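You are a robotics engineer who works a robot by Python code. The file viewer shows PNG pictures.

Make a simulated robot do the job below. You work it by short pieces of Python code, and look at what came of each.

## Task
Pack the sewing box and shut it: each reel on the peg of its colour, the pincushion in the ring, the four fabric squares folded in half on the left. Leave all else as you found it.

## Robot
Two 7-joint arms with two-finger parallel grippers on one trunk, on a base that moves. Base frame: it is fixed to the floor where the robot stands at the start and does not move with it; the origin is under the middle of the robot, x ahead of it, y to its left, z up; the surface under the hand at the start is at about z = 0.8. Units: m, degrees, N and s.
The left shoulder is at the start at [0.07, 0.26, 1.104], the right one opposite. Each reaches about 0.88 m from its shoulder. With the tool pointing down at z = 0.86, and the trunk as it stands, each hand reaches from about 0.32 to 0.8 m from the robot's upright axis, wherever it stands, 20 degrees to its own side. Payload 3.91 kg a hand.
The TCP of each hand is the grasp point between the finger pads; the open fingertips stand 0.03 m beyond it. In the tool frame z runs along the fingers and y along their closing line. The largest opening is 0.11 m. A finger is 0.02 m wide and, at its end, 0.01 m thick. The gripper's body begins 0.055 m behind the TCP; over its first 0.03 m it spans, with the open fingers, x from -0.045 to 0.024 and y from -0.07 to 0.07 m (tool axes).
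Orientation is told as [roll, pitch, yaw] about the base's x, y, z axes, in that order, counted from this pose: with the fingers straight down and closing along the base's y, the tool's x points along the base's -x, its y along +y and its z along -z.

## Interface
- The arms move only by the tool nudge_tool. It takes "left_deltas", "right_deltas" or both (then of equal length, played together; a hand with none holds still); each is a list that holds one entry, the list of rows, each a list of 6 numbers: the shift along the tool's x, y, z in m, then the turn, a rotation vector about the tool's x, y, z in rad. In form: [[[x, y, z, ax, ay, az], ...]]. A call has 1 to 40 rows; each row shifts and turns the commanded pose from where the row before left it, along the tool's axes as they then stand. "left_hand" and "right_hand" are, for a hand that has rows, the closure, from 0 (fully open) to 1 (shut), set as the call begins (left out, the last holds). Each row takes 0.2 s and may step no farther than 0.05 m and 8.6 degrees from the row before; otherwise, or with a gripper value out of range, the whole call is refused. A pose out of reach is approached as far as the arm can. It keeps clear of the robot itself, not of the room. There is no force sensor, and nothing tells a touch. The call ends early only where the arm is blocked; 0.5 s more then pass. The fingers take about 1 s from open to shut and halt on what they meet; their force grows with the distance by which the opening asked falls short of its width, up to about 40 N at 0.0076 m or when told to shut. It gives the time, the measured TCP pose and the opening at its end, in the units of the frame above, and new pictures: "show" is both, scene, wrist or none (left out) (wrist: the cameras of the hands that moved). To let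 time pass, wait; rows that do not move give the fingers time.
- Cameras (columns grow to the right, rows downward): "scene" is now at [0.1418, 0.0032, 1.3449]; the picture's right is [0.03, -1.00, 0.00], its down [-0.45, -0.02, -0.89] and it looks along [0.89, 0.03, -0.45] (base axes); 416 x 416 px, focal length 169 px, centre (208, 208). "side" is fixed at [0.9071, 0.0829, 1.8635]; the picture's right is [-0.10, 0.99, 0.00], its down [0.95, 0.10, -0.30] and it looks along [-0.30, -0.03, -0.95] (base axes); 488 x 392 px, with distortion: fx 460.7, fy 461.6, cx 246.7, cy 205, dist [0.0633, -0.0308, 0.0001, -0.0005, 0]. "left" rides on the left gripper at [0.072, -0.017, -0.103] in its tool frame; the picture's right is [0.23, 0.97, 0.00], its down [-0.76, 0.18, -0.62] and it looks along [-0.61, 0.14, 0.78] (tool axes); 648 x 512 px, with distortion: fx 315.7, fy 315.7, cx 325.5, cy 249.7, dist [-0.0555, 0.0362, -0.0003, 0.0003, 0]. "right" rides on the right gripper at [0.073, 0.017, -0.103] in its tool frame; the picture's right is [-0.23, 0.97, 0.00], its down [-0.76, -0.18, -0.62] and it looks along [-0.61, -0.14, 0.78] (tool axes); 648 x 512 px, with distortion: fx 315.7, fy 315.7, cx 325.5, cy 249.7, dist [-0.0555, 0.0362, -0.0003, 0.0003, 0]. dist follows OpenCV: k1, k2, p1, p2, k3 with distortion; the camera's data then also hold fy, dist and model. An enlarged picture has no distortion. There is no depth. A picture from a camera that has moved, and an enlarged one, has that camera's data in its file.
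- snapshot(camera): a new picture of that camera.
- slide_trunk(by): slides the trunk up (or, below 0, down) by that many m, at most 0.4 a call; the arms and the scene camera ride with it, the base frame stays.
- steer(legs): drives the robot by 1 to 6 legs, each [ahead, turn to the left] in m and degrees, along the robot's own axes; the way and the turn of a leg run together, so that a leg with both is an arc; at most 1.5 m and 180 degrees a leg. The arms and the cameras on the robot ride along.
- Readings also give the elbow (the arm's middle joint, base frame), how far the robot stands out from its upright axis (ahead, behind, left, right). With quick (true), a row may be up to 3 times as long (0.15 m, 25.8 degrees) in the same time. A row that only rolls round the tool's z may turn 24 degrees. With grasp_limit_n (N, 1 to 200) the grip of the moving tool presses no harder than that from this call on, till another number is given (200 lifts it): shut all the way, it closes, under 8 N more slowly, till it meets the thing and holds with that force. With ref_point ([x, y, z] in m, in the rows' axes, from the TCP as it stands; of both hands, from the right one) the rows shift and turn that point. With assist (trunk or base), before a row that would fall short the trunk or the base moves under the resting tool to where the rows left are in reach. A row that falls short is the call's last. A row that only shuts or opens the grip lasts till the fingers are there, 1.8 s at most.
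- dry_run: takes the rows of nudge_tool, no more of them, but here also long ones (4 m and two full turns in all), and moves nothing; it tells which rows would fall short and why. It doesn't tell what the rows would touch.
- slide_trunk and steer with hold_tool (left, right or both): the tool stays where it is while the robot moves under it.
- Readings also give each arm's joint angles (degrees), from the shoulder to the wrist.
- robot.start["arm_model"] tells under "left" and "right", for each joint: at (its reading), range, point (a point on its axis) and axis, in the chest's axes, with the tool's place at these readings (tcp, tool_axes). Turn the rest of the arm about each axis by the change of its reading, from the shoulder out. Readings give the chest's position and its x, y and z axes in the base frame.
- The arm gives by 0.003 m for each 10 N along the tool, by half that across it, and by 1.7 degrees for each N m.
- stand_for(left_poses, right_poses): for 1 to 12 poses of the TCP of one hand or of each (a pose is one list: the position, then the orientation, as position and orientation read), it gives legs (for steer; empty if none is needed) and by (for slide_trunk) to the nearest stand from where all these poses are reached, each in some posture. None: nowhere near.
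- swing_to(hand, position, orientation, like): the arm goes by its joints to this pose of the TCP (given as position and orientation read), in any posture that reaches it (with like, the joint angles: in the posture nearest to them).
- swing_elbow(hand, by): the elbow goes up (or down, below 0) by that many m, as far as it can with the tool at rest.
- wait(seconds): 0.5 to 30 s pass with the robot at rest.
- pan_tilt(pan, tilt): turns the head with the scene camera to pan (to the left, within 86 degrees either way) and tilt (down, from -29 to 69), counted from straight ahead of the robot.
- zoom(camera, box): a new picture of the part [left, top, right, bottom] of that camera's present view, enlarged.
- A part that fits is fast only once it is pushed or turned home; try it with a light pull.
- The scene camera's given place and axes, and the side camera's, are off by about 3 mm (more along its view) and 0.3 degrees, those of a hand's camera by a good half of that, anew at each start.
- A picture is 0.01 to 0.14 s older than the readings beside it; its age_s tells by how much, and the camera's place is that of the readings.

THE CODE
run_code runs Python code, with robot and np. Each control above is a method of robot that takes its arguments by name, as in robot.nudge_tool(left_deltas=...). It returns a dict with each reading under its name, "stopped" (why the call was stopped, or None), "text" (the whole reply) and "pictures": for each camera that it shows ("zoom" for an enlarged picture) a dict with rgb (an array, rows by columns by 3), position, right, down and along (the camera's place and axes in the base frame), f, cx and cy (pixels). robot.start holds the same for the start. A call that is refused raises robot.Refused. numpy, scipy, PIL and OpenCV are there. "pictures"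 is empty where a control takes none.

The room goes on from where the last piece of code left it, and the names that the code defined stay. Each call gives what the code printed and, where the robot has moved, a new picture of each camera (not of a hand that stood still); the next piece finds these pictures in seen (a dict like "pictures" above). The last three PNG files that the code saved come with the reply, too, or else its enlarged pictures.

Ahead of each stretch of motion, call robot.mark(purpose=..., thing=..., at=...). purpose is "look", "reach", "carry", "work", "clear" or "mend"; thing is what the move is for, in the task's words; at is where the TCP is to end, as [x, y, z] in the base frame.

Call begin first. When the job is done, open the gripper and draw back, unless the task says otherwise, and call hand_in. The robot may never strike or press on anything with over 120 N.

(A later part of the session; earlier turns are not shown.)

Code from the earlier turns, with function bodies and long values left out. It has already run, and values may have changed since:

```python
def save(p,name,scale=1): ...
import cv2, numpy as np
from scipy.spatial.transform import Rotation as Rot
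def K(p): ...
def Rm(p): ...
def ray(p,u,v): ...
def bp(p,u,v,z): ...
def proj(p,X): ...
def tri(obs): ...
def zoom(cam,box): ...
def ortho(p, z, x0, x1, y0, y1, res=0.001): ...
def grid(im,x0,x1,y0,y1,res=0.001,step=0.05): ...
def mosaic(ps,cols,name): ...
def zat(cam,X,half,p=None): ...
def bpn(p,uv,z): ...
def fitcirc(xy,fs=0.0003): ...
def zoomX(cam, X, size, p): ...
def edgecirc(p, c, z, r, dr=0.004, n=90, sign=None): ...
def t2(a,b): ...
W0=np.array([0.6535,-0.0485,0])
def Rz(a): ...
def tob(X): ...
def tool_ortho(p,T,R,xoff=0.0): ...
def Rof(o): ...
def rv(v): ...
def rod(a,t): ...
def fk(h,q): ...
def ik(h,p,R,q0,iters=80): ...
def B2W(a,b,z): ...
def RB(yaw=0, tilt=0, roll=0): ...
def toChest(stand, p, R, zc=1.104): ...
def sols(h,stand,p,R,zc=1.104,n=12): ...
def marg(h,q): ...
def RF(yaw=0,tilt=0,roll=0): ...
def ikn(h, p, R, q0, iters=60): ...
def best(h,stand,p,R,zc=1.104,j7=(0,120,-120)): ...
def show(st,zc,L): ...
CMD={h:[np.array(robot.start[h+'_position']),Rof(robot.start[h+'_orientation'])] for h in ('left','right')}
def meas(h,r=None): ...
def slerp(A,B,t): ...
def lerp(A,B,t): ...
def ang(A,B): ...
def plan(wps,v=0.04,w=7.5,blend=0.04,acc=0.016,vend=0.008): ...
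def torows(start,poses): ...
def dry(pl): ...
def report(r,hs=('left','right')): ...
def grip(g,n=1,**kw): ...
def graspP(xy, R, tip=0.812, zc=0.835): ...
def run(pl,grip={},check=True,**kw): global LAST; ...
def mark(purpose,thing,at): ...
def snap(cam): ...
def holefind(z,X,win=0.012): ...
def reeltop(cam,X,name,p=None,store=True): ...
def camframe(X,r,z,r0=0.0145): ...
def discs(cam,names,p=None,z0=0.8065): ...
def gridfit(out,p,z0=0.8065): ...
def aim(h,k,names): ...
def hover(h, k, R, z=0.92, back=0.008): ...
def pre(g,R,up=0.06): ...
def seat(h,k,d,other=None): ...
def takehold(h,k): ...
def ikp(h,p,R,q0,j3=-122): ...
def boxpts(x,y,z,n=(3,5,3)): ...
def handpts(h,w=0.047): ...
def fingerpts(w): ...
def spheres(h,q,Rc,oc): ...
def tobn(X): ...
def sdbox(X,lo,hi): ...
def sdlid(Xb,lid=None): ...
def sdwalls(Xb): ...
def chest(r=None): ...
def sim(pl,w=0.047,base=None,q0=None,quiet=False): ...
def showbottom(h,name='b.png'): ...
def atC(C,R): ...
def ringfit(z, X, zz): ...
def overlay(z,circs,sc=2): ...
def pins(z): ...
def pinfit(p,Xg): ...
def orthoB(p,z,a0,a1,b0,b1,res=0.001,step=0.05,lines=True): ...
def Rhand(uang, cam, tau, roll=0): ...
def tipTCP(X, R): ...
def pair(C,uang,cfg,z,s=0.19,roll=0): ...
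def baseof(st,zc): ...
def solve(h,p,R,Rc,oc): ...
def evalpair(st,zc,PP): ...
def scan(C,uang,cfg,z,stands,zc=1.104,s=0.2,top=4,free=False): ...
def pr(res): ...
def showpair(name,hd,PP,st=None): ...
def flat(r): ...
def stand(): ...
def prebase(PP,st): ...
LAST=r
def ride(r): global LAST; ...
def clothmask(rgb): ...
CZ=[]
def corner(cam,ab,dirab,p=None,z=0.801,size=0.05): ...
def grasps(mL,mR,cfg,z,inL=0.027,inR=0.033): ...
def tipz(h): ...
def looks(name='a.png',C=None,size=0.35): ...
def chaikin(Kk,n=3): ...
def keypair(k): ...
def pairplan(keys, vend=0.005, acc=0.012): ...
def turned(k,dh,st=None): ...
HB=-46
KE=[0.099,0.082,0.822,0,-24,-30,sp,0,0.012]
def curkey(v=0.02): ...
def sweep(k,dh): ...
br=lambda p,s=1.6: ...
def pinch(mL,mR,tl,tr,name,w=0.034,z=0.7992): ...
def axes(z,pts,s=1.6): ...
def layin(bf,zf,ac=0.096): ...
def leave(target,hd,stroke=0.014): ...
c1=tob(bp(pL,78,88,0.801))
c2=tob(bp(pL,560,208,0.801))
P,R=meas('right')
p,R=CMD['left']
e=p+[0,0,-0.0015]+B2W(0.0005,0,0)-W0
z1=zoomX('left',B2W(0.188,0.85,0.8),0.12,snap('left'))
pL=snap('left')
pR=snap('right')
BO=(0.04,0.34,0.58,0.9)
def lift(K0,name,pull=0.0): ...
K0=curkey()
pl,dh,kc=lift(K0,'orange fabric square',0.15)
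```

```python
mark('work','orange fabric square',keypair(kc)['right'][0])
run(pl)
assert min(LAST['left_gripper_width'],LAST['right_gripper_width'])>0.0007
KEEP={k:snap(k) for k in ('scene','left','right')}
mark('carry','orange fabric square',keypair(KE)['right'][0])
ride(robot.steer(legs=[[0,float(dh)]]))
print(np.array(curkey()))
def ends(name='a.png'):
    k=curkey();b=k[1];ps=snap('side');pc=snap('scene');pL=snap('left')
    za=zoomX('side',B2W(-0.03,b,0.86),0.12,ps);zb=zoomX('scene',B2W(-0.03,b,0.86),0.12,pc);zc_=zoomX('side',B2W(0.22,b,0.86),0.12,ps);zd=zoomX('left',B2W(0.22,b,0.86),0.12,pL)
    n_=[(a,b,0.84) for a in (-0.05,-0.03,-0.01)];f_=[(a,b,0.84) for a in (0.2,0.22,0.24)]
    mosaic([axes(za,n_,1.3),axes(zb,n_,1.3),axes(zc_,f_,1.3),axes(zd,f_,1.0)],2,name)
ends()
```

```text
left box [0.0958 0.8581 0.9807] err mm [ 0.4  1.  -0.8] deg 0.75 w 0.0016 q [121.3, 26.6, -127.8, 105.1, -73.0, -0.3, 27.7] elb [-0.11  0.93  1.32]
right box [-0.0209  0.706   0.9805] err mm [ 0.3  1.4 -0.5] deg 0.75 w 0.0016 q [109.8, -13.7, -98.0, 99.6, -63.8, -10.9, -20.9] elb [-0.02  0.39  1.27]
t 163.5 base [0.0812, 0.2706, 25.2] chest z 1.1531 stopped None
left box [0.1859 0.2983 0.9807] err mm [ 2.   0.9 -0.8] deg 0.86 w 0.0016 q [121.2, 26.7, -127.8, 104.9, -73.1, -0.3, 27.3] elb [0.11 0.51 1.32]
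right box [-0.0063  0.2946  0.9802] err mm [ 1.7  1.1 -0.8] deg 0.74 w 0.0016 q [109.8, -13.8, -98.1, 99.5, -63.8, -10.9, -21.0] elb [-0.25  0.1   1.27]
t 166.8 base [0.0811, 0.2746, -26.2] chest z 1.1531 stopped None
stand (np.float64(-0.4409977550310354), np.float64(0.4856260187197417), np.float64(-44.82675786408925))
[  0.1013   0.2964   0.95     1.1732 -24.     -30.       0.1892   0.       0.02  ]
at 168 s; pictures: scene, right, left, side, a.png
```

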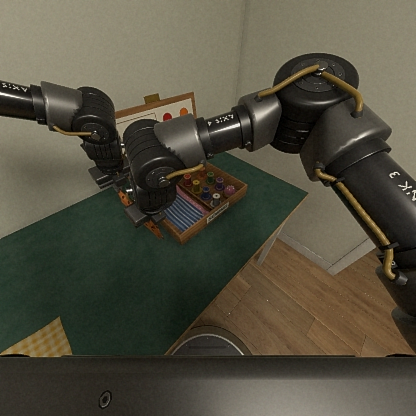

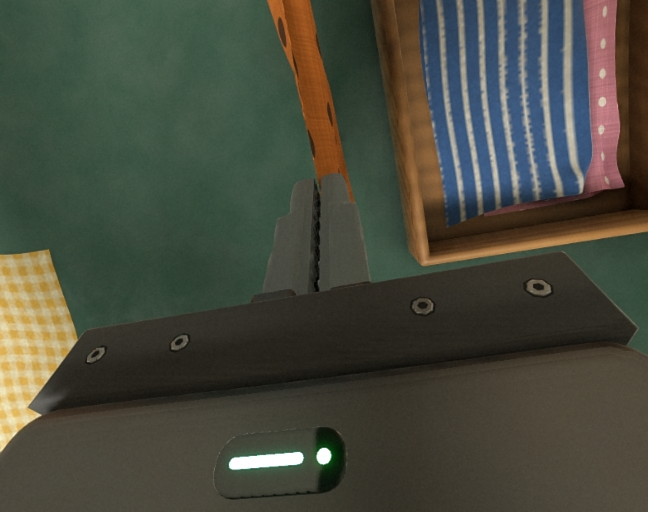

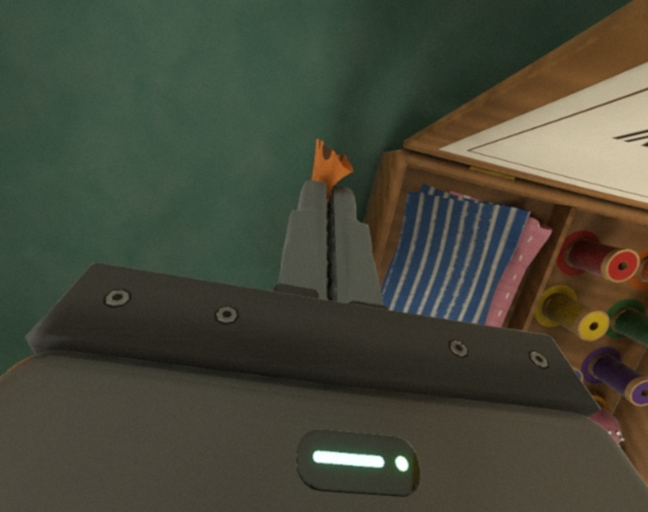

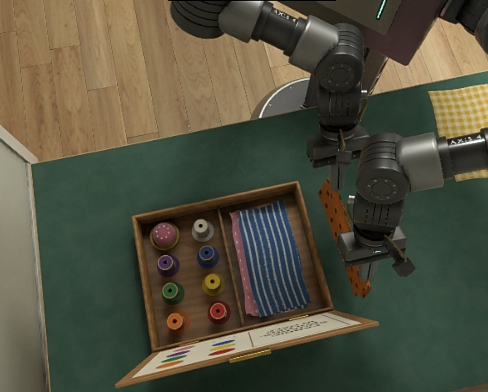

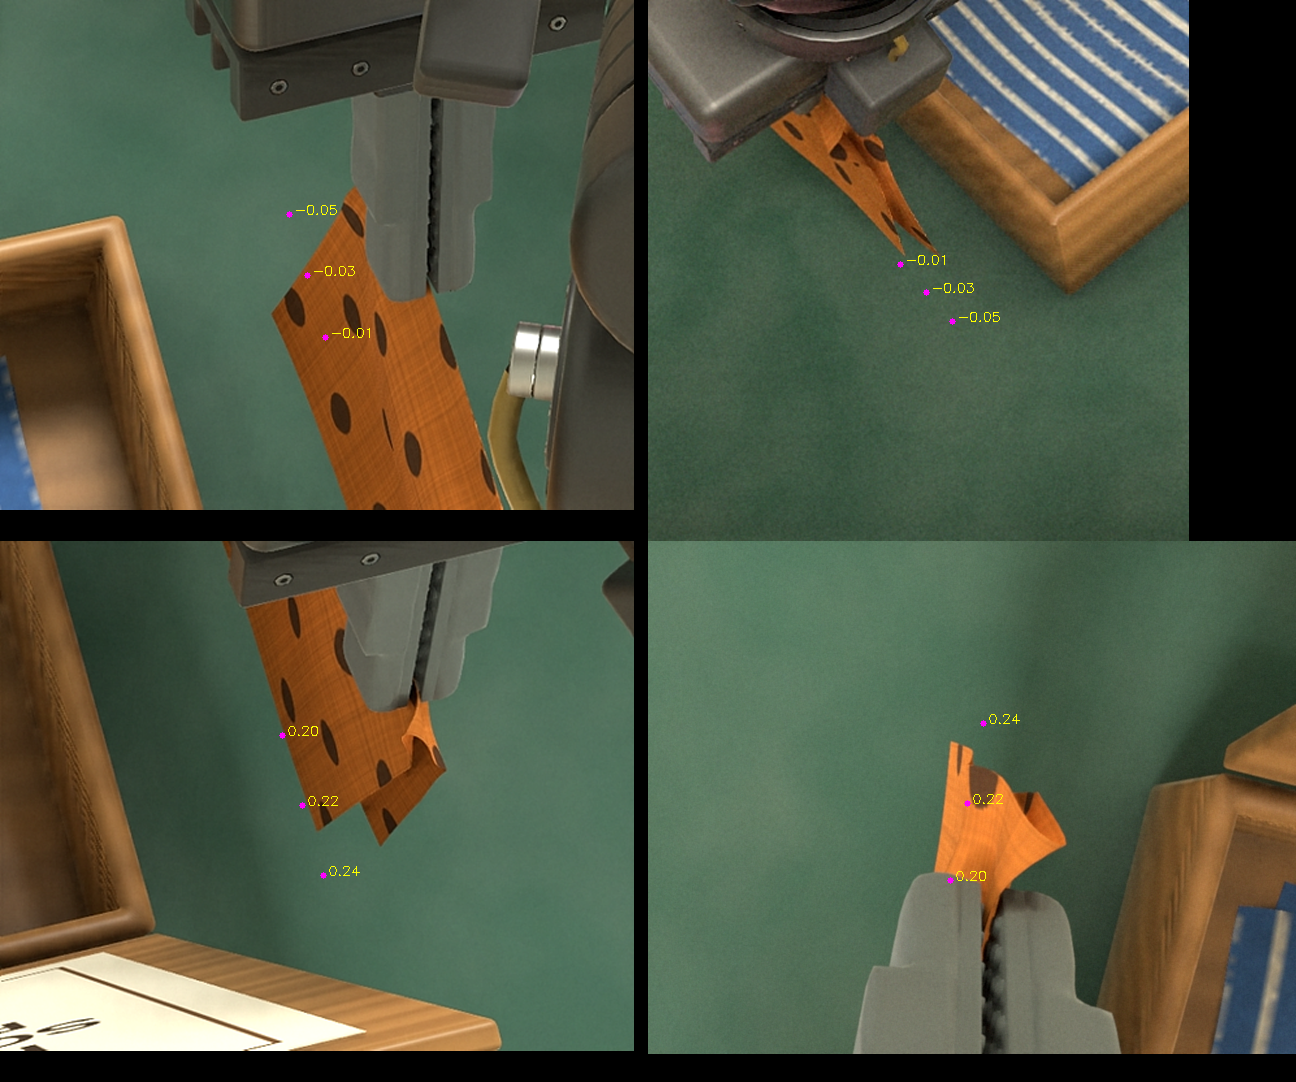

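```python
def resync(f=0.8):
    for h in CMD:
        P,R=meas(h);e=Rot.from_matrix(R@CMD[h][1].T).as_rotvec();print(h,np.degrees(e))
        CMD[h][1]=Rz(e[2]*f)@CMD[h][1];CMD[h][0]=CMD[h][0]+f*(P-CMD[h][0])*[1,1,0]
resync();print(np.array(curkey()))
pl=layin(0.099,0.821,0.092);dry(pl)
run(pl)
looks(C=B2W(0.095,0.14,0.82),size=0.35)
```

```text
left [ 0.1521 -0.1588 -0.8324]
right [-0.5289  0.4483 -0.2714]
[  0.1029   0.2966   0.95     1.0911 -23.9989 -29.9999   0.1894   0.       0.02  ]
14 rows {'left lid': (0.03, 13), 'left body-wall': (0.058, 13), 'left finger-wall': (0.039, 13), 'left body z': (0.884, 13), 'left margin': (6.647, 0), 'right lid': (0.234, 13), 'right body-wall': (0.03, 13), 'right finger-wall': (0.009, 13), 'right body z': (0.877, 13), 'right margin': (6.88, 1), 'arms': (0.022, 13)} {'left': array([  93.,   -3., -122.,   44.,  -71.,    1.,    6.]), 'right': array([ 100.,    5., -122.,   95.,  -37.,  -13.,  -47.])}
dry {'left': 14, 'right': 14} every row is in reach
left box [0.1749 0.0979 0.8516] err mm [ 0.7 -1.  -0.9] deg 0.40 w 0.0016 q [96.3, -5.3, -132.7, 47.8, -65.3, 8.8, 12.4] elb [0.02 0.32 1.17]
right box [-0.0185  0.0984  0.8524] err mm [-0.6 -0.9  0.4] deg 0.71 w 0.0016 q [94.6, 8.0, -111.6, 94.2, -46.3, -16.4, -51.5] elb [-0.32 -0.03  1.17]
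t 171.6 base [0.0811, 0.2746, -26.2] chest z 1.153 stopped None
at 172 s; pictures: scene, right, left, side, a.png
```

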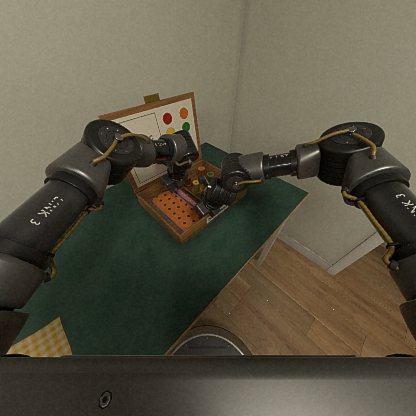

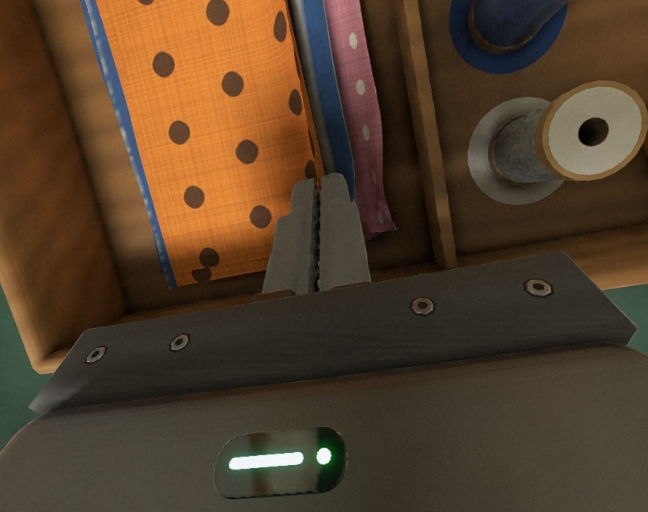

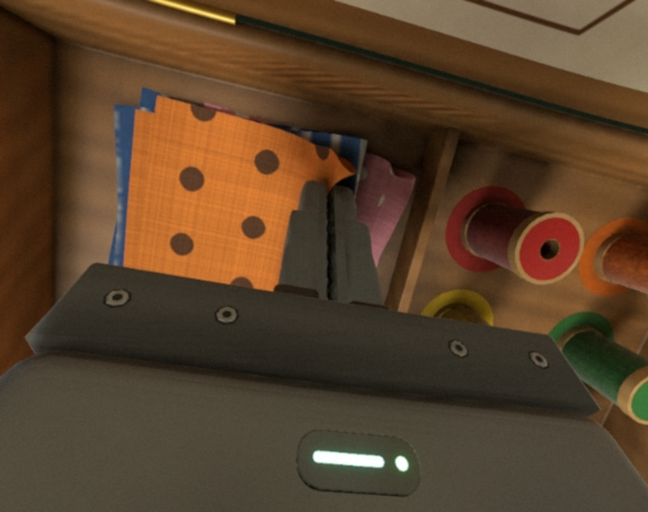

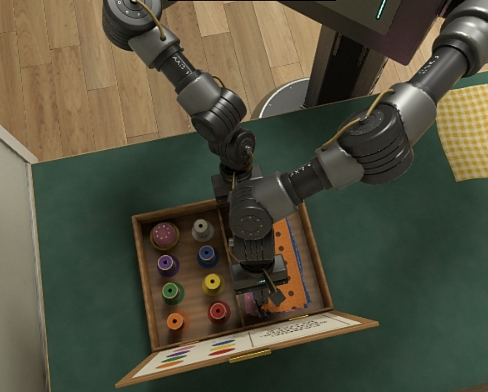

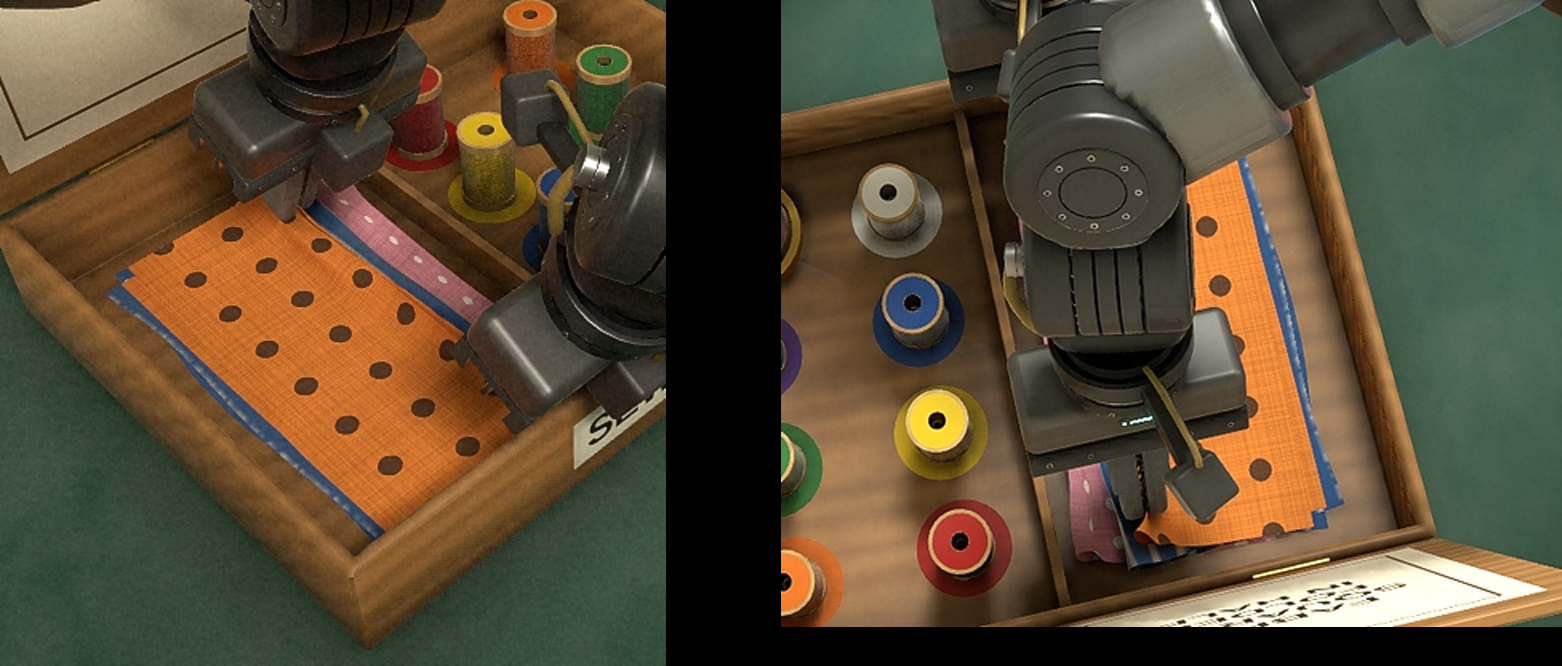

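```python
mark('clear','orange fabric square',CMD['right'][0]+[0,0,0.1])
grip({'left':0.024,'right':0.024})
mosaic([zoomX('left',CMD['left'][0]-[0,0,0.03],0.12,snap('left')),zoomX('right',CMD['right'][0]-[0,0,0.03],0.12,snap('right'))],2,'a.png')
st=stand()
for hd in (17,22,27):
    for z in (0.8,0.95): showpair('yellow %.2f'%z,hd,pair((-0.109,0.755),87,(1,-8,1,-25),z,0.195),st[:2])
pl,dh=leave([-0.10,0.755,0.91,87,-8,-25,0.193,0,0.035],22,stroke=0.012);dry(pl)
```

```text
left box [0.1745 0.0984 0.8511] err mm [ 0.2 -0.6 -1.4] deg 0.40 w 0.0237 q [96.3, -5.2, -132.6, 48.1, -65.3, 8.7, 12.6] elb [0.02 0.32 1.17]
right box [-0.0185  0.0981  0.8521] err mm [-0.5 -1.1  0.1] deg 0.71 w 0.0237 q [94.5, 8.0, -111.7, 94.1, -46.3, -16.4, -51.6] elb [-0.32 -0.03  1.17]
t 172.2 base [0.0811, 0.2746, -26.2] chest z 1.153 stopped None
yellow 0.80 17 {'ql': [102, 29, -122, 124, -70, -8, 72], 'ml': 14.0, 'qr': [102, -5, -122, 123, -39, -26, -43], 'mr': 18.0, 'arms': 0.072, 'lid': 0.234, 'wall': 0.284, 'score': 0.035}
yellow 0.95 17 {'ql': [127, 29, -122, 130, -69, 15, 74], 'ml': 14.0, 'qr': [134, -5, -122, 129, -24, -6, -31], 'mr': 15.0, 'arms': 0.072, 'lid': 0.36, 'wall': 0.345, 'score': 0.035}
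yellow 0.80 22 {'ql': [102, 22, -122, 119, -68, -6, 69], 'ml': 16.0, 'qr': [101, -1, -122, 127, -42, -30, -39], 'mr': 17.0, 'arms': 0.072, 'lid': 0.231, 'wall': 0.28, 'score': 0.04}
yellow 0.95 22 {'ql': [126, 23, -122, 124, -66, 16, 70], 'ml': 18.0, 'qr': [133, -1, -122, 133, -28, -9, -27], 'mr': 11.0, 'arms': 0.072, 'lid': 0.348, 'wall': 0.339, 'score': 0.028}
yellow 0.80 27 {'ql': [103, 16, -122, 114, -66, -3, 65], 'ml': 18.0, 'qr': [100, 3, -122, 131, -45, -34, -34], 'mr': 13.0, 'arms': 0.072, 'lid': 0.233, 'wall': 0.277, 'score': 0.033}
yellow 0.95 27 {'ql': [126, 17, -122, 119, -64, 17, 66], 'ml': 20.0, 'qr': [133, 3, -122, 138, -31, -12, -23], 'mr': 6.0, 'arms': 0.072, 'lid': 0.34, 'wall': 0.335, 'score': 0.015}
15 rows {'left lid': (0.03, 0), 'left body-wall': (0.06, 0), 'left finger-wall': (0.018, 1), 'left body z': (0.886, 0), 'left margin': (7.759, 5), 'right lid': (0.234, 0), 'right body-wall': (0.032, 0), 'right finger-wall': (0.009, 0), 'right body z': (0.879, 0), 'right margin': (12.038, 14), 'arms': (0.014, 4)} {'left': array([ 119.,   22., -122.,  122.,  -67.,   10.,   70.]), 'right': array([ 123.,   -0., -122.,  132.,  -33.,  -15.,  -31.])}
sweep lid [0.183, 0.19, 0.225, 0.277, 0.32, 0.321, 0.295, 0.289, 0.303]
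[ -0.0591   0.2783   0.91    20.204   -8.     -25.       0.193    0.       0.035 ]
dry {'left': 15, 'right': 15} every row is in reach
at 172 s; pictures: scene, right, left, side, a.png
```

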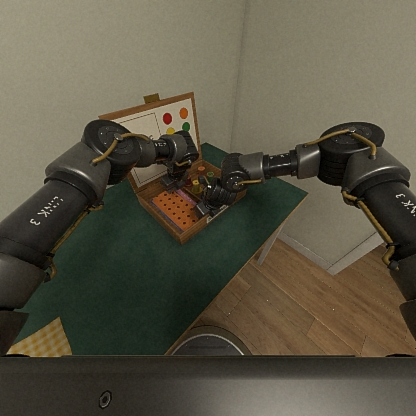

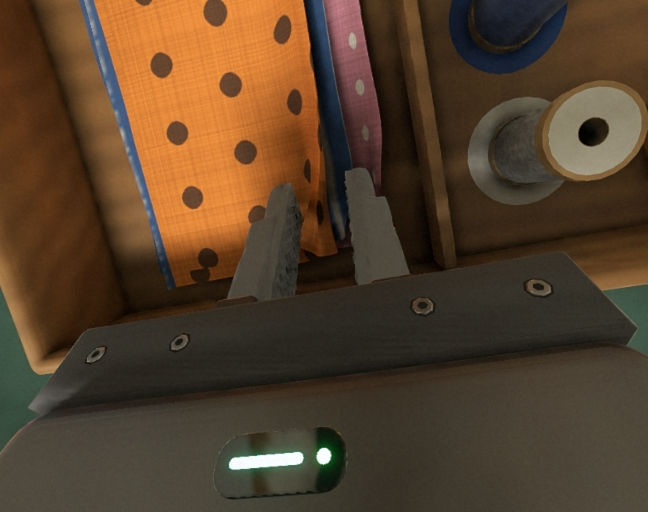

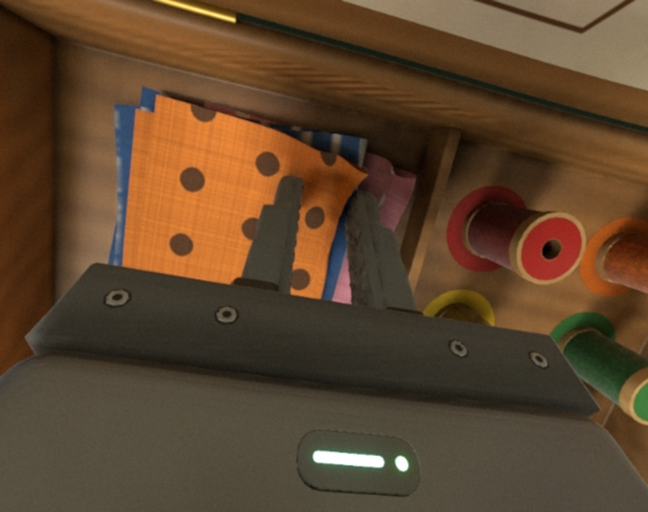

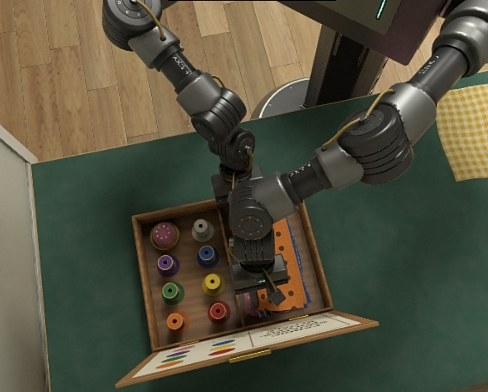

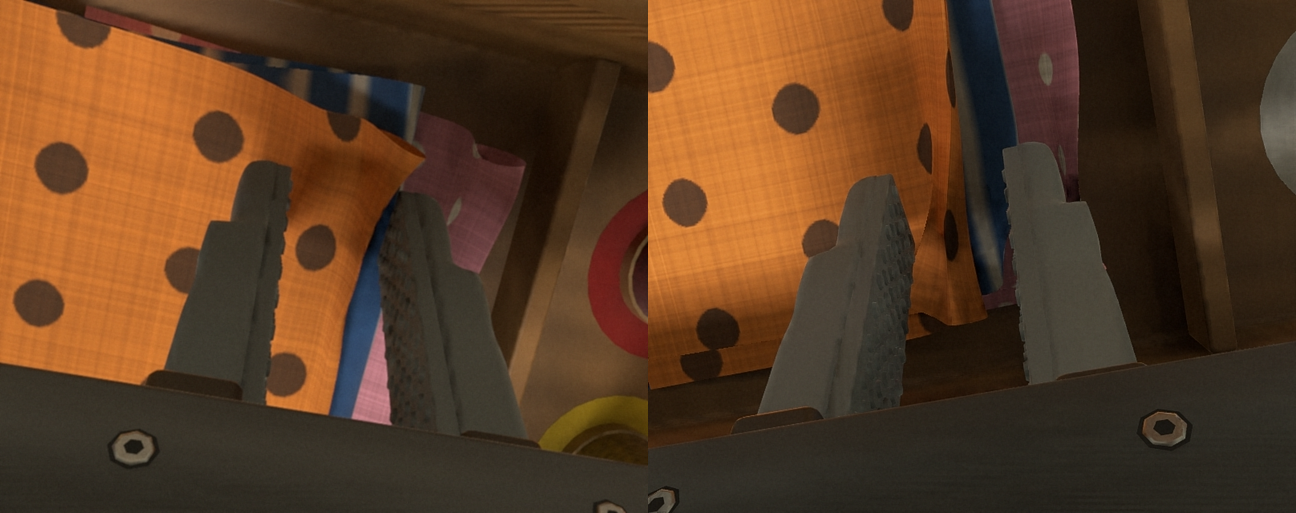

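```python
def leave(target,hd,stroke=0.018):
    dh=hd-stand()[2];k=curkey(0.008);kr=turned(target,-dh)
    s0=list(k);s0[2]+=0.006;s0[1]-=0.001
    s1=list(s0);s1[1]-=stroke;s1[2]+=0.001;s1[8]=0.009
    s1b=list(s1);s1b[1]-=0.003;s1b[2]+=0.004;s1b[8]=0.012
    s2_=list(s1b);s2_[2]+=0.025;s2_[8]=0.02
    up=list(s1b);up[2]=0.92;up[0]-=0.008;up[8]=0.03
    pl=pairplan([k,s0,s1,s1b,s2_,up,kr]);s2,q2=sim(pl,w=0.024);m=sweep(kr,dh);print(np.array(kr))
    assert s2['left lid'][0]>0.015 and m>0.025 and s2['right finger-wall'][0]>0.002
    return pl,dh
pl,dh=leave([-0.10,0.755,0.91,87,-8,-25,0.193,0,0.035],20)
run(pl)
mark('reach','yellow fabric square',B2W(-0.113,0.65,0.83))
ride(robot.steer(legs=[[0,float(dh)]]))
pL=snap('left');pR=snap('right')
BY=(-0.27,0.06,0.59,0.92)
mosaic([orthoB(pL,0.801,*BY,res=0.0005,step=0.02),orthoB(pR,0.801,*BY,res=0.0005,step=0.02),orthoB(KEEP['right'],0.801,*BY,res=0.0005,step=0.02),orthoB(KEEP['scene'],0.801,*BY,res=0.0005,step=0.02)],2,'b.png')
zz=zoomX('side',B2W(0.095,0.14,0.81),0.33,snap('side'));save(orthoB(zz,0.815,-0.07,0.26,0.02,0.26,res=0.0004,step=0.02),'c.png')
```

```text
17 rows {'left lid': (0.031, 0), 'left body-wall': (0.064, 0), 'left finger-wall': (0.008, 2), 'left body z': (0.89, 0), 'left margin': (6.886, 6), 'right lid': (0.234, 0), 'right body-wall': (0.036, 0), 'right finger-wall': (0.008, 2), 'right body z': (0.883, 0), 'right margin': (13.764, 16), 'arms': (0.013, 5)} {'left': array([ 119.,   25., -122.,  124.,  -68.,    9.,   71.]), 'right': array([ 124.,   -2., -122.,  130.,  -31.,  -14.,  -32.])}
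sweep lid [0.19, 0.194, 0.235, 0.285, 0.323, 0.327, 0.302, 0.295, 0.306]
[ -0.0521   0.2917   0.91    22.204   -8.     -25.       0.193    0.       0.035 ]
left box [0.0343 0.3264 0.94  ] err mm [ 1.   0.1 -1.1] deg 0.32 w 0.0237 q [116.9, 25.6, -118.6, 124.4, -71.1, 8.3, 70.7] elb [0.12 0.49 1.3 ]
right box [-0.1532  0.2506  0.9423] err mm [-0.   0.1  0.9] deg 0.81 w 0.0237 q [108.1, 4.3, -102.4, 129.7, -57.0, -13.4, -33.2] elb [-0.32 -0.    1.26]
t 176.1 base [0.0811, 0.2746, -26.2] chest z 1.1536 stopped None
left box [-0.091   0.8444  0.9402] err mm [ 0.5  0.7 -0.9] deg 0.35 w 0.0237 q [116.8, 25.5, -118.5, 124.3, -71.2, 8.4, 70.7] elb [-0.21  0.99  1.3 ]
right box [-0.1042  0.6428  0.9418] err mm [-0.2 -0.1  0.4] deg 0.82 w 0.0237 q [108.0, 4.3, -102.4, 129.7, -57.0, -13.5, -33.2] elb [0.05 0.39 1.26]
t 179.9 base [0.08, 0.2725, 38.2] chest z 1.1536 stopped None
stand (np.float64(-0.44083946173423366), np.float64(0.4857839529851424), np.float64(19.486034504140488))
at 180 s; pictures: scene, right, left, side, b.png, c.png
```

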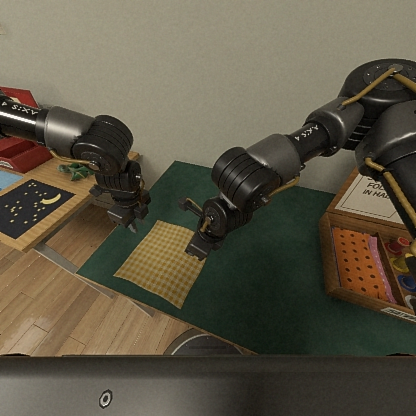

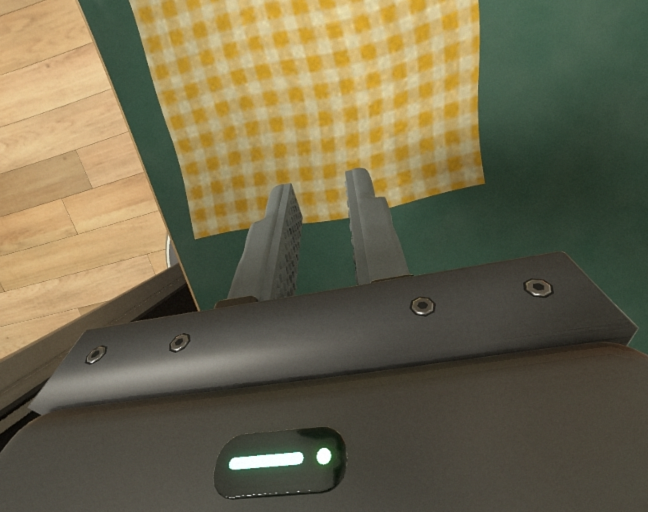

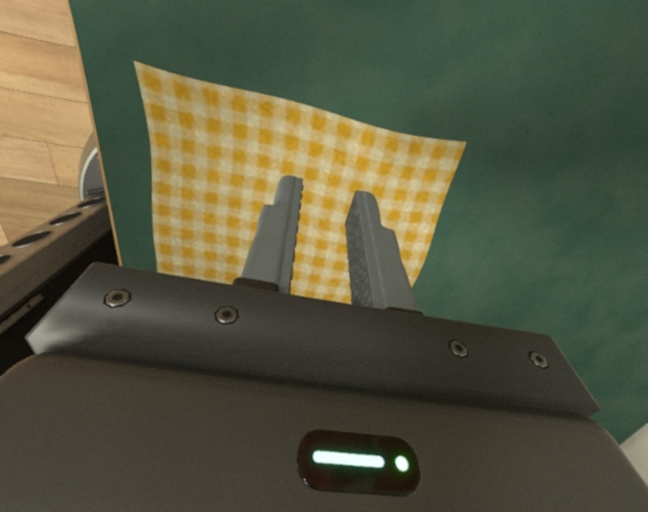

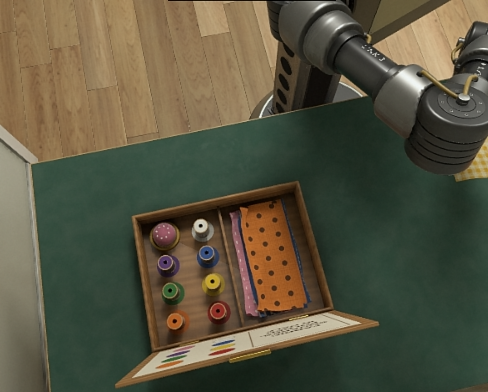

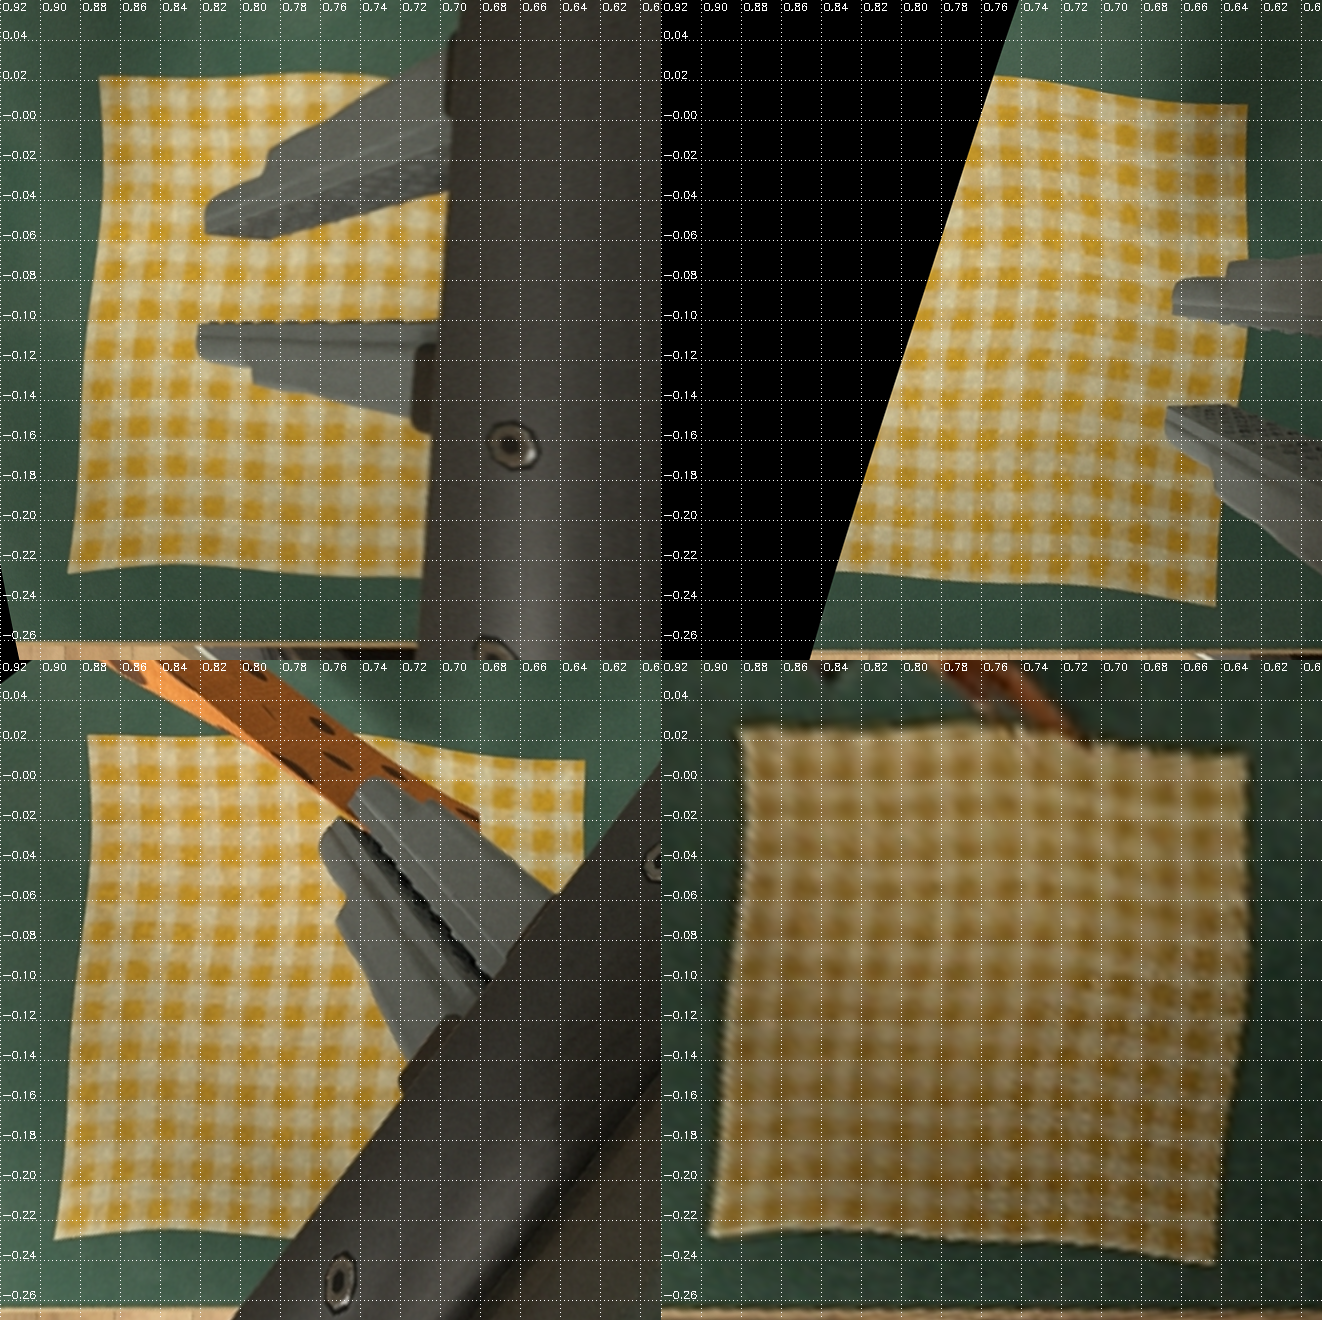

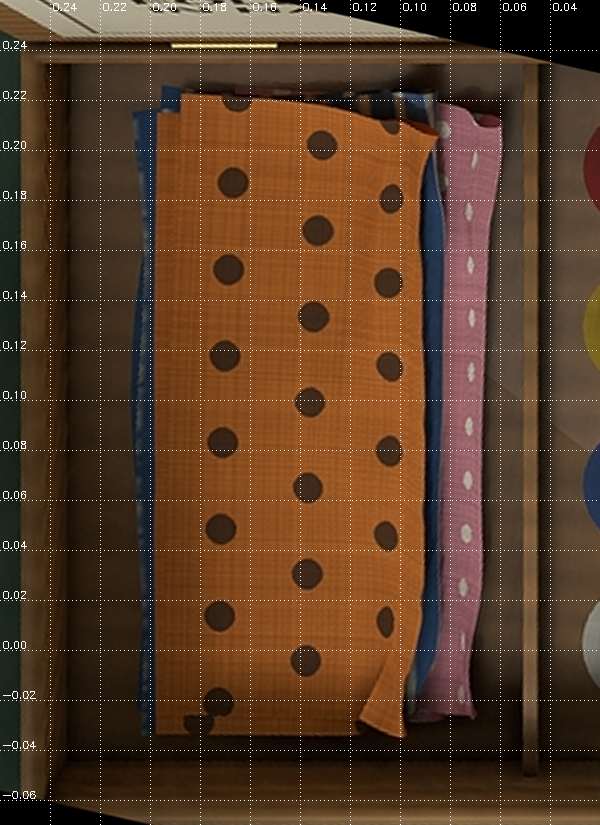

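```python
pc=snap('scene');ps=snap('side')
za=zoomX('scene',B2W(0.17,0.11,0.82),0.1,pc);zb=zoomX('scene',B2W(0.02,0.11,0.82),0.1,pc);zc_=zoomX('side',B2W(0.19,0.11,0.82),0.1,ps);zd=zoomX('side',B2W(0.0,0.11,0.82),0.1,ps)
mosaic([br(za),br(zb),br(zc_),br(zd)],2,'a.png')
```

```text
at 180 s; pictures: a.png
```

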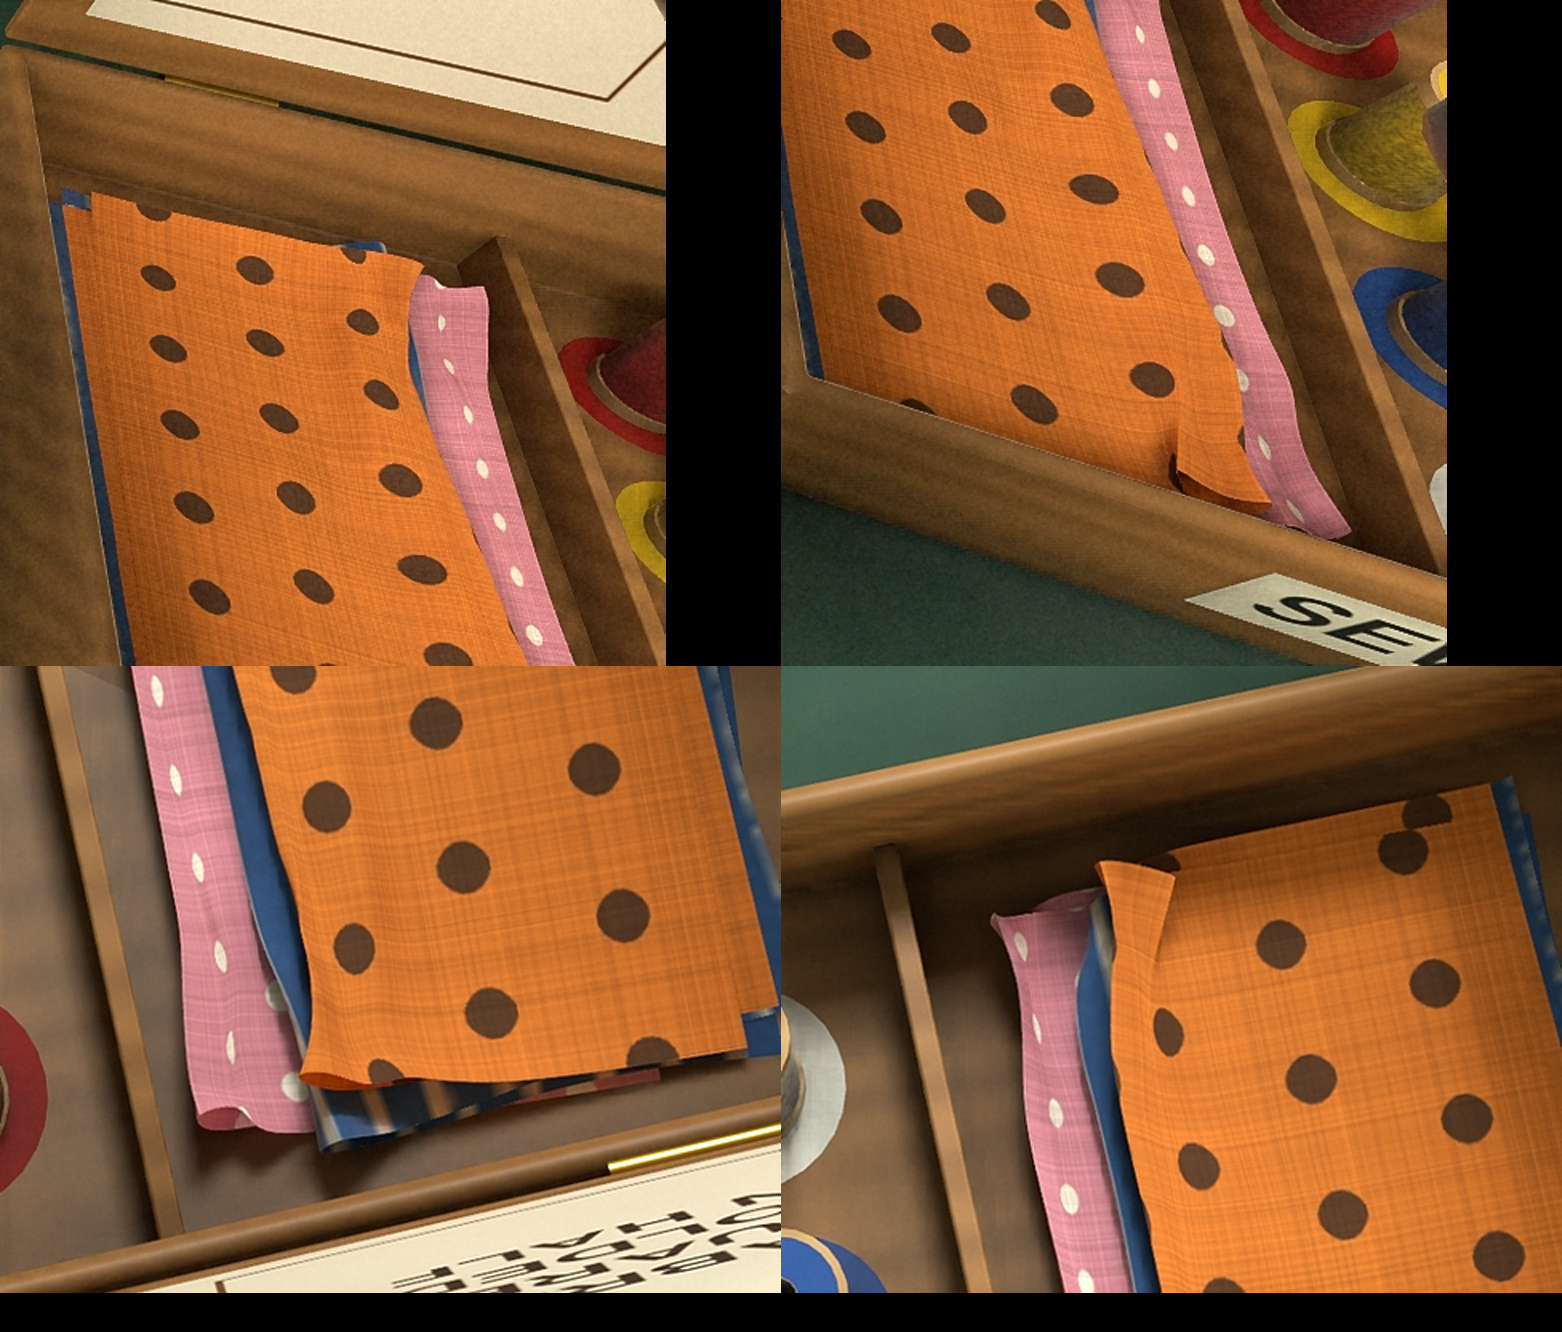

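```python
def t3(zA,a,oa,zB,b,ob):
    X,e=tri([(zA,(a[0]-oa[0])/1.6,(a[1]-oa[1])/1.6),(zB,(b[0]-ob[0])/1.6,(b[1]-ob[1])/1.6)]);return tob(X),round(e[0],4)
for n,a,b in [('orange far fold',(423,261),(302,1076)),('dot1',(362,322),(354,948)),('dot2',(254,270),(490,1013)),('pink far fold',(485,288),(198,1117)),('far corner',(92,192),(745,1050))]:
    print(n,t3(za,a,(0,0),zc_,b,(0,666)))
for n,a,b in [('pleat R',(1271,505),(1097,863)),('pleat L',(1178,470),(1176,874)),('dot',(1152,380),(1168,1032)),('dot',(1034,404),(1280,944)),('pink near fold',(1350,532),(992,914))]:
    print(n,t3(zb,a,(781,0),zd,b,(781,666)))
resync()
K0=pinch((-0.1005,0.880),(-0.1140,0.627),-8,-25,'yellow fabric square',z=0.798)
looks('b.png')
```

```text
orange far fold (array([0.2066, 0.0827, 0.8349]), 0.0024)
dot1 (array([0.1798, 0.1014, 0.8218]), 0.0026)
dot2 (array([0.2006, 0.1295, 0.8131]), 0.0025)
pink far fold (array([0.2091, 0.057 , 0.8266]), 0.0033)
far corner (array([0.2219, 0.1853, 0.8127]), 0.0026)
pleat R (array([-0.0298,  0.0954,  0.8373]), 0.0032)
pleat L (array([-0.0246,  0.1137,  0.8314]), 0.0032)
dot (array([0.0104, 0.1038, 0.8189]), 0.0033)
dot (array([-0.0069,  0.1361,  0.8121]), 0.003)
pink near fold (array([-0.0255,  0.0682,  0.8283]), 0.0032)
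left [ 0.1933  0.0512 -0.286 ]
right [-0.7962 -0.1198  0.1556]
8 rows {'left lid': (0.615, 0), 'left body-wall': (0.531, 7), 'left finger-wall': (0.586, 7), 'left body z': (0.877, 7), 'left margin': (14.938, 5), 'right lid': (0.23, 7), 'right body-wall': (0.283, 7), 'right finger-wall': (0.37, 7), 'right body z': (0.86, 7), 'right margin': (14.055, 0), 'arms': (0.07, 2)} {'left': array([ 101.,   25., -122.,  121.,  -69.,   -7.,   70.]), 'right': array([ 100.,   -2., -122.,  124.,  -41.,  -28.,  -42.])}
left box [-0.1017  0.8493  0.8318] err mm [0.3 0.5 2.7] deg 0.45 w 0.0338 q [102.8, 24.6, -124.1, 121.1, -67.2, -7.1, 69.8] elb [-0.18  1.    1.22]
right box [-0.1133  0.6458  0.8325] err mm [ 0.1 -1.5  3.1] deg 0.72 w 0.0336 q [93.0, 1.4, -112.0, 123.8, -53.4, -28.1, -42.8] elb [0.06 0.41 1.16]
t 181.8 base [0.08, 0.2725, 38.2] chest z 1.1539 stopped None
tips 0.8006708451738132 0.8010427581148856 spacing 0.1933599218503196
left box [-0.1018  0.8485  0.8318] err mm [ 0.4 -0.3  2.7] deg 0.50 w 0.0016 q [102.8, 24.5, -124.0, 121.3, -67.3, -7.2, 70.4] elb [-0.18  1.    1.22]
right box [-0.1142  0.6457  0.8324] err mm [-0.7 -1.9  3. ] deg 0.50 w 0.0016 q [93.0, 1.4, -111.9, 124.1, -53.4, -28.4, -42.6] elb [0.06 0.41 1.16]
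t 183.4 base [0.08, 0.2725, 38.2] chest z 1.1536 stopped None
tips 0.8006614065464972 0.8009542294471413
at 183 s; pictures: scene, right, left, side, b.png
```

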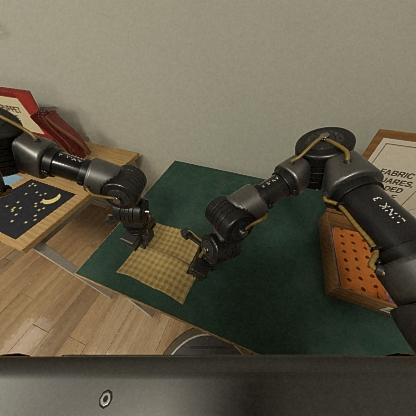

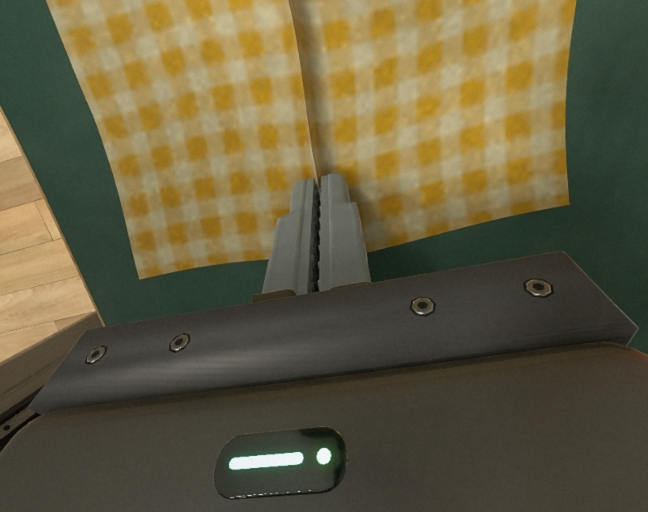

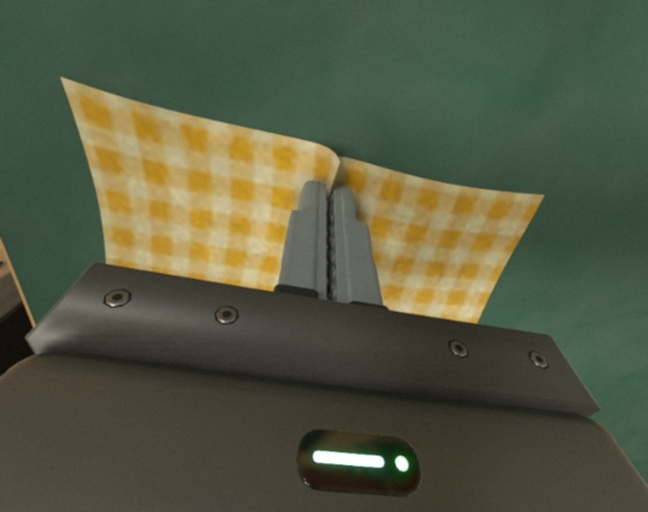

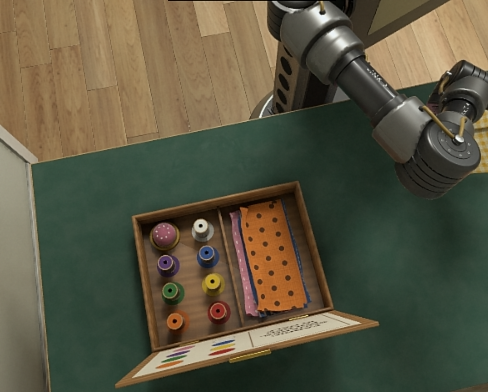

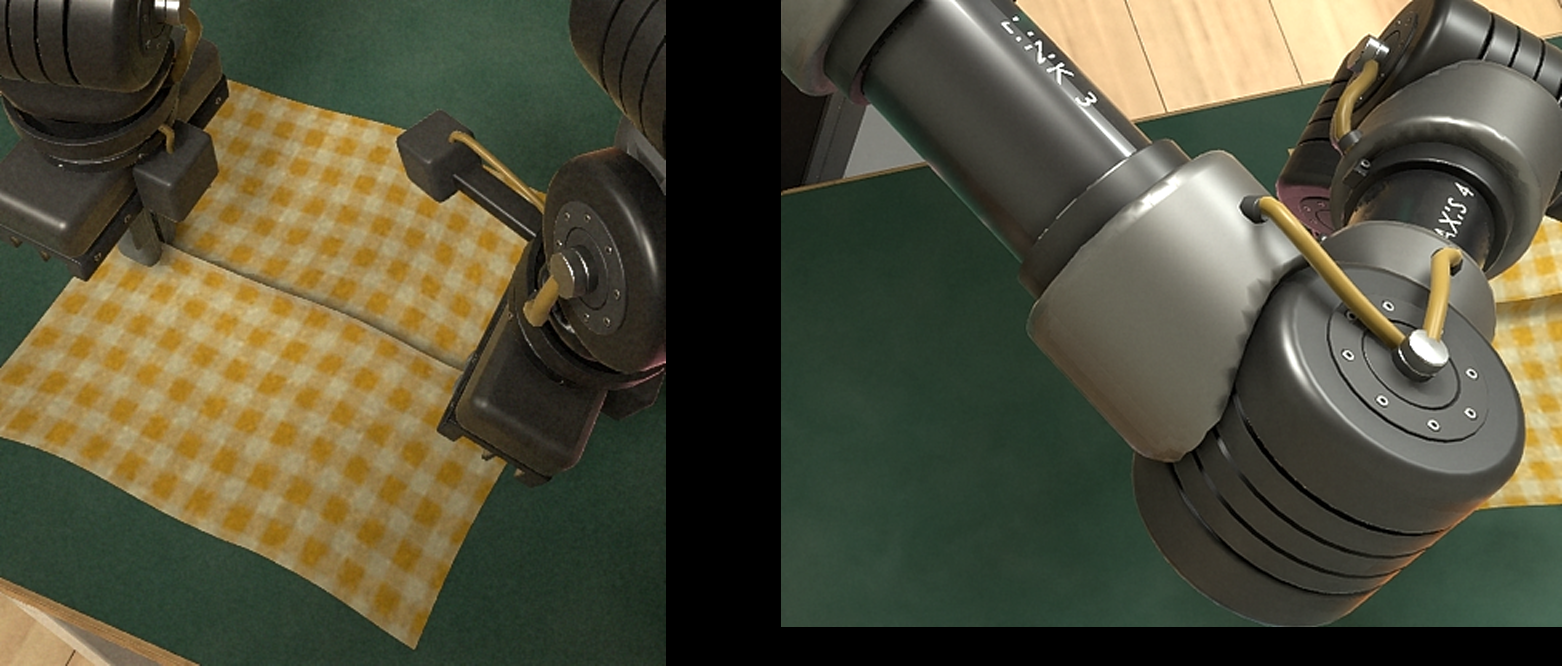

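```python
K0[2]=0.80
pl,dh,kc=lift(K0,'yellow fabric square',0.1)
mark('work','yellow fabric square',keypair(kc)['right'][0])
run(pl)
assert min(LAST['left_gripper_width'],LAST['right_gripper_width'])>0.0007
mark('carry','yellow fabric square',keypair(KE)['right'][0])
ride(robot.steer(legs=[[0,float(dh)]]))
resync();print(np.array(curkey()))
ends()
```

```text
12 rows {'left lid': (0.617, 0), 'left body-wall': (0.533, 0), 'left finger-wall': (0.588, 0), 'left body z': (0.89, 0), 'left margin': (5.739, 10), 'right lid': (0.236, 0), 'right body-wall': (0.289, 0), 'right finger-wall': (0.373, 0), 'right body z': (0.873, 0), 'right margin': (2.274, 11), 'arms': (0.031, 11)} {'left': array([ 118.,   28., -122.,  104.,  -78.,   -2.,   27.]), 'right': array([ 131.,  -21., -122.,  104.,  -31.,   -3.,   -8.])}
sweep lid [0.427, 0.404, 0.392, 0.379, 0.325, 0.249, 0.167, 0.089, 0.056]
dry {'left': 12, 'right': 12} every row is in reach
[ -0.036    0.8924   0.95    65.4735 -24.     -30.       0.1934   0.       0.03  ]
left box [-0.0005  0.9692  0.9813] err mm [ 0.4  0.1 -0.2] deg 0.14 w 0.0016 q [122.1, 26.0, -129.6, 105.0, -71.4, 0.5, 28.5] elb [-0.22  0.99  1.32]
right box [-0.0822  0.7914  0.9797] err mm [-0.1  0.6 -1.3] deg 0.82 w 0.0016 q [112.0, -13.9, -100.6, 100.7, -60.5, -9.5, -19.5] elb [-0.01  0.49  1.28]
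t 186.5 base [0.08, 0.2725, 38.2] chest z 1.1539 stopped None
left box [0.1897 0.3119 0.981 ] err mm [ 0.4  0.1 -0.5] deg 0.53 w 0.0016 q [122.1, 25.9, -129.7, 105.1, -71.6, 0.3, 28.1] elb [0.11 0.52 1.32]
right box [-0.0063  0.3041  0.9794] err mm [ 0.2  0.4 -1.6] deg 0.82 w 0.0016 q [112.0, -13.9, -100.6, 100.7, -60.5, -9.6, -19.5] elb [-0.24  0.1   1.28]
t 190.3 base [0.0798, 0.2741, -25.0] chest z 1.1539 stopped None
stand (np.float64(-0.44102948549667587), np.float64(0.4855311863542211), np.float64(-43.606890762042894))
left [ 0.2765 -0.2164 -0.4032]
right [-0.4484  0.685   0.0161]
[  0.1052   0.3085   0.95     2.2798 -23.9998 -29.9999   0.1934   0.       0.02  ]
at 192 s; pictures: scene, right, left, side, a.png
```

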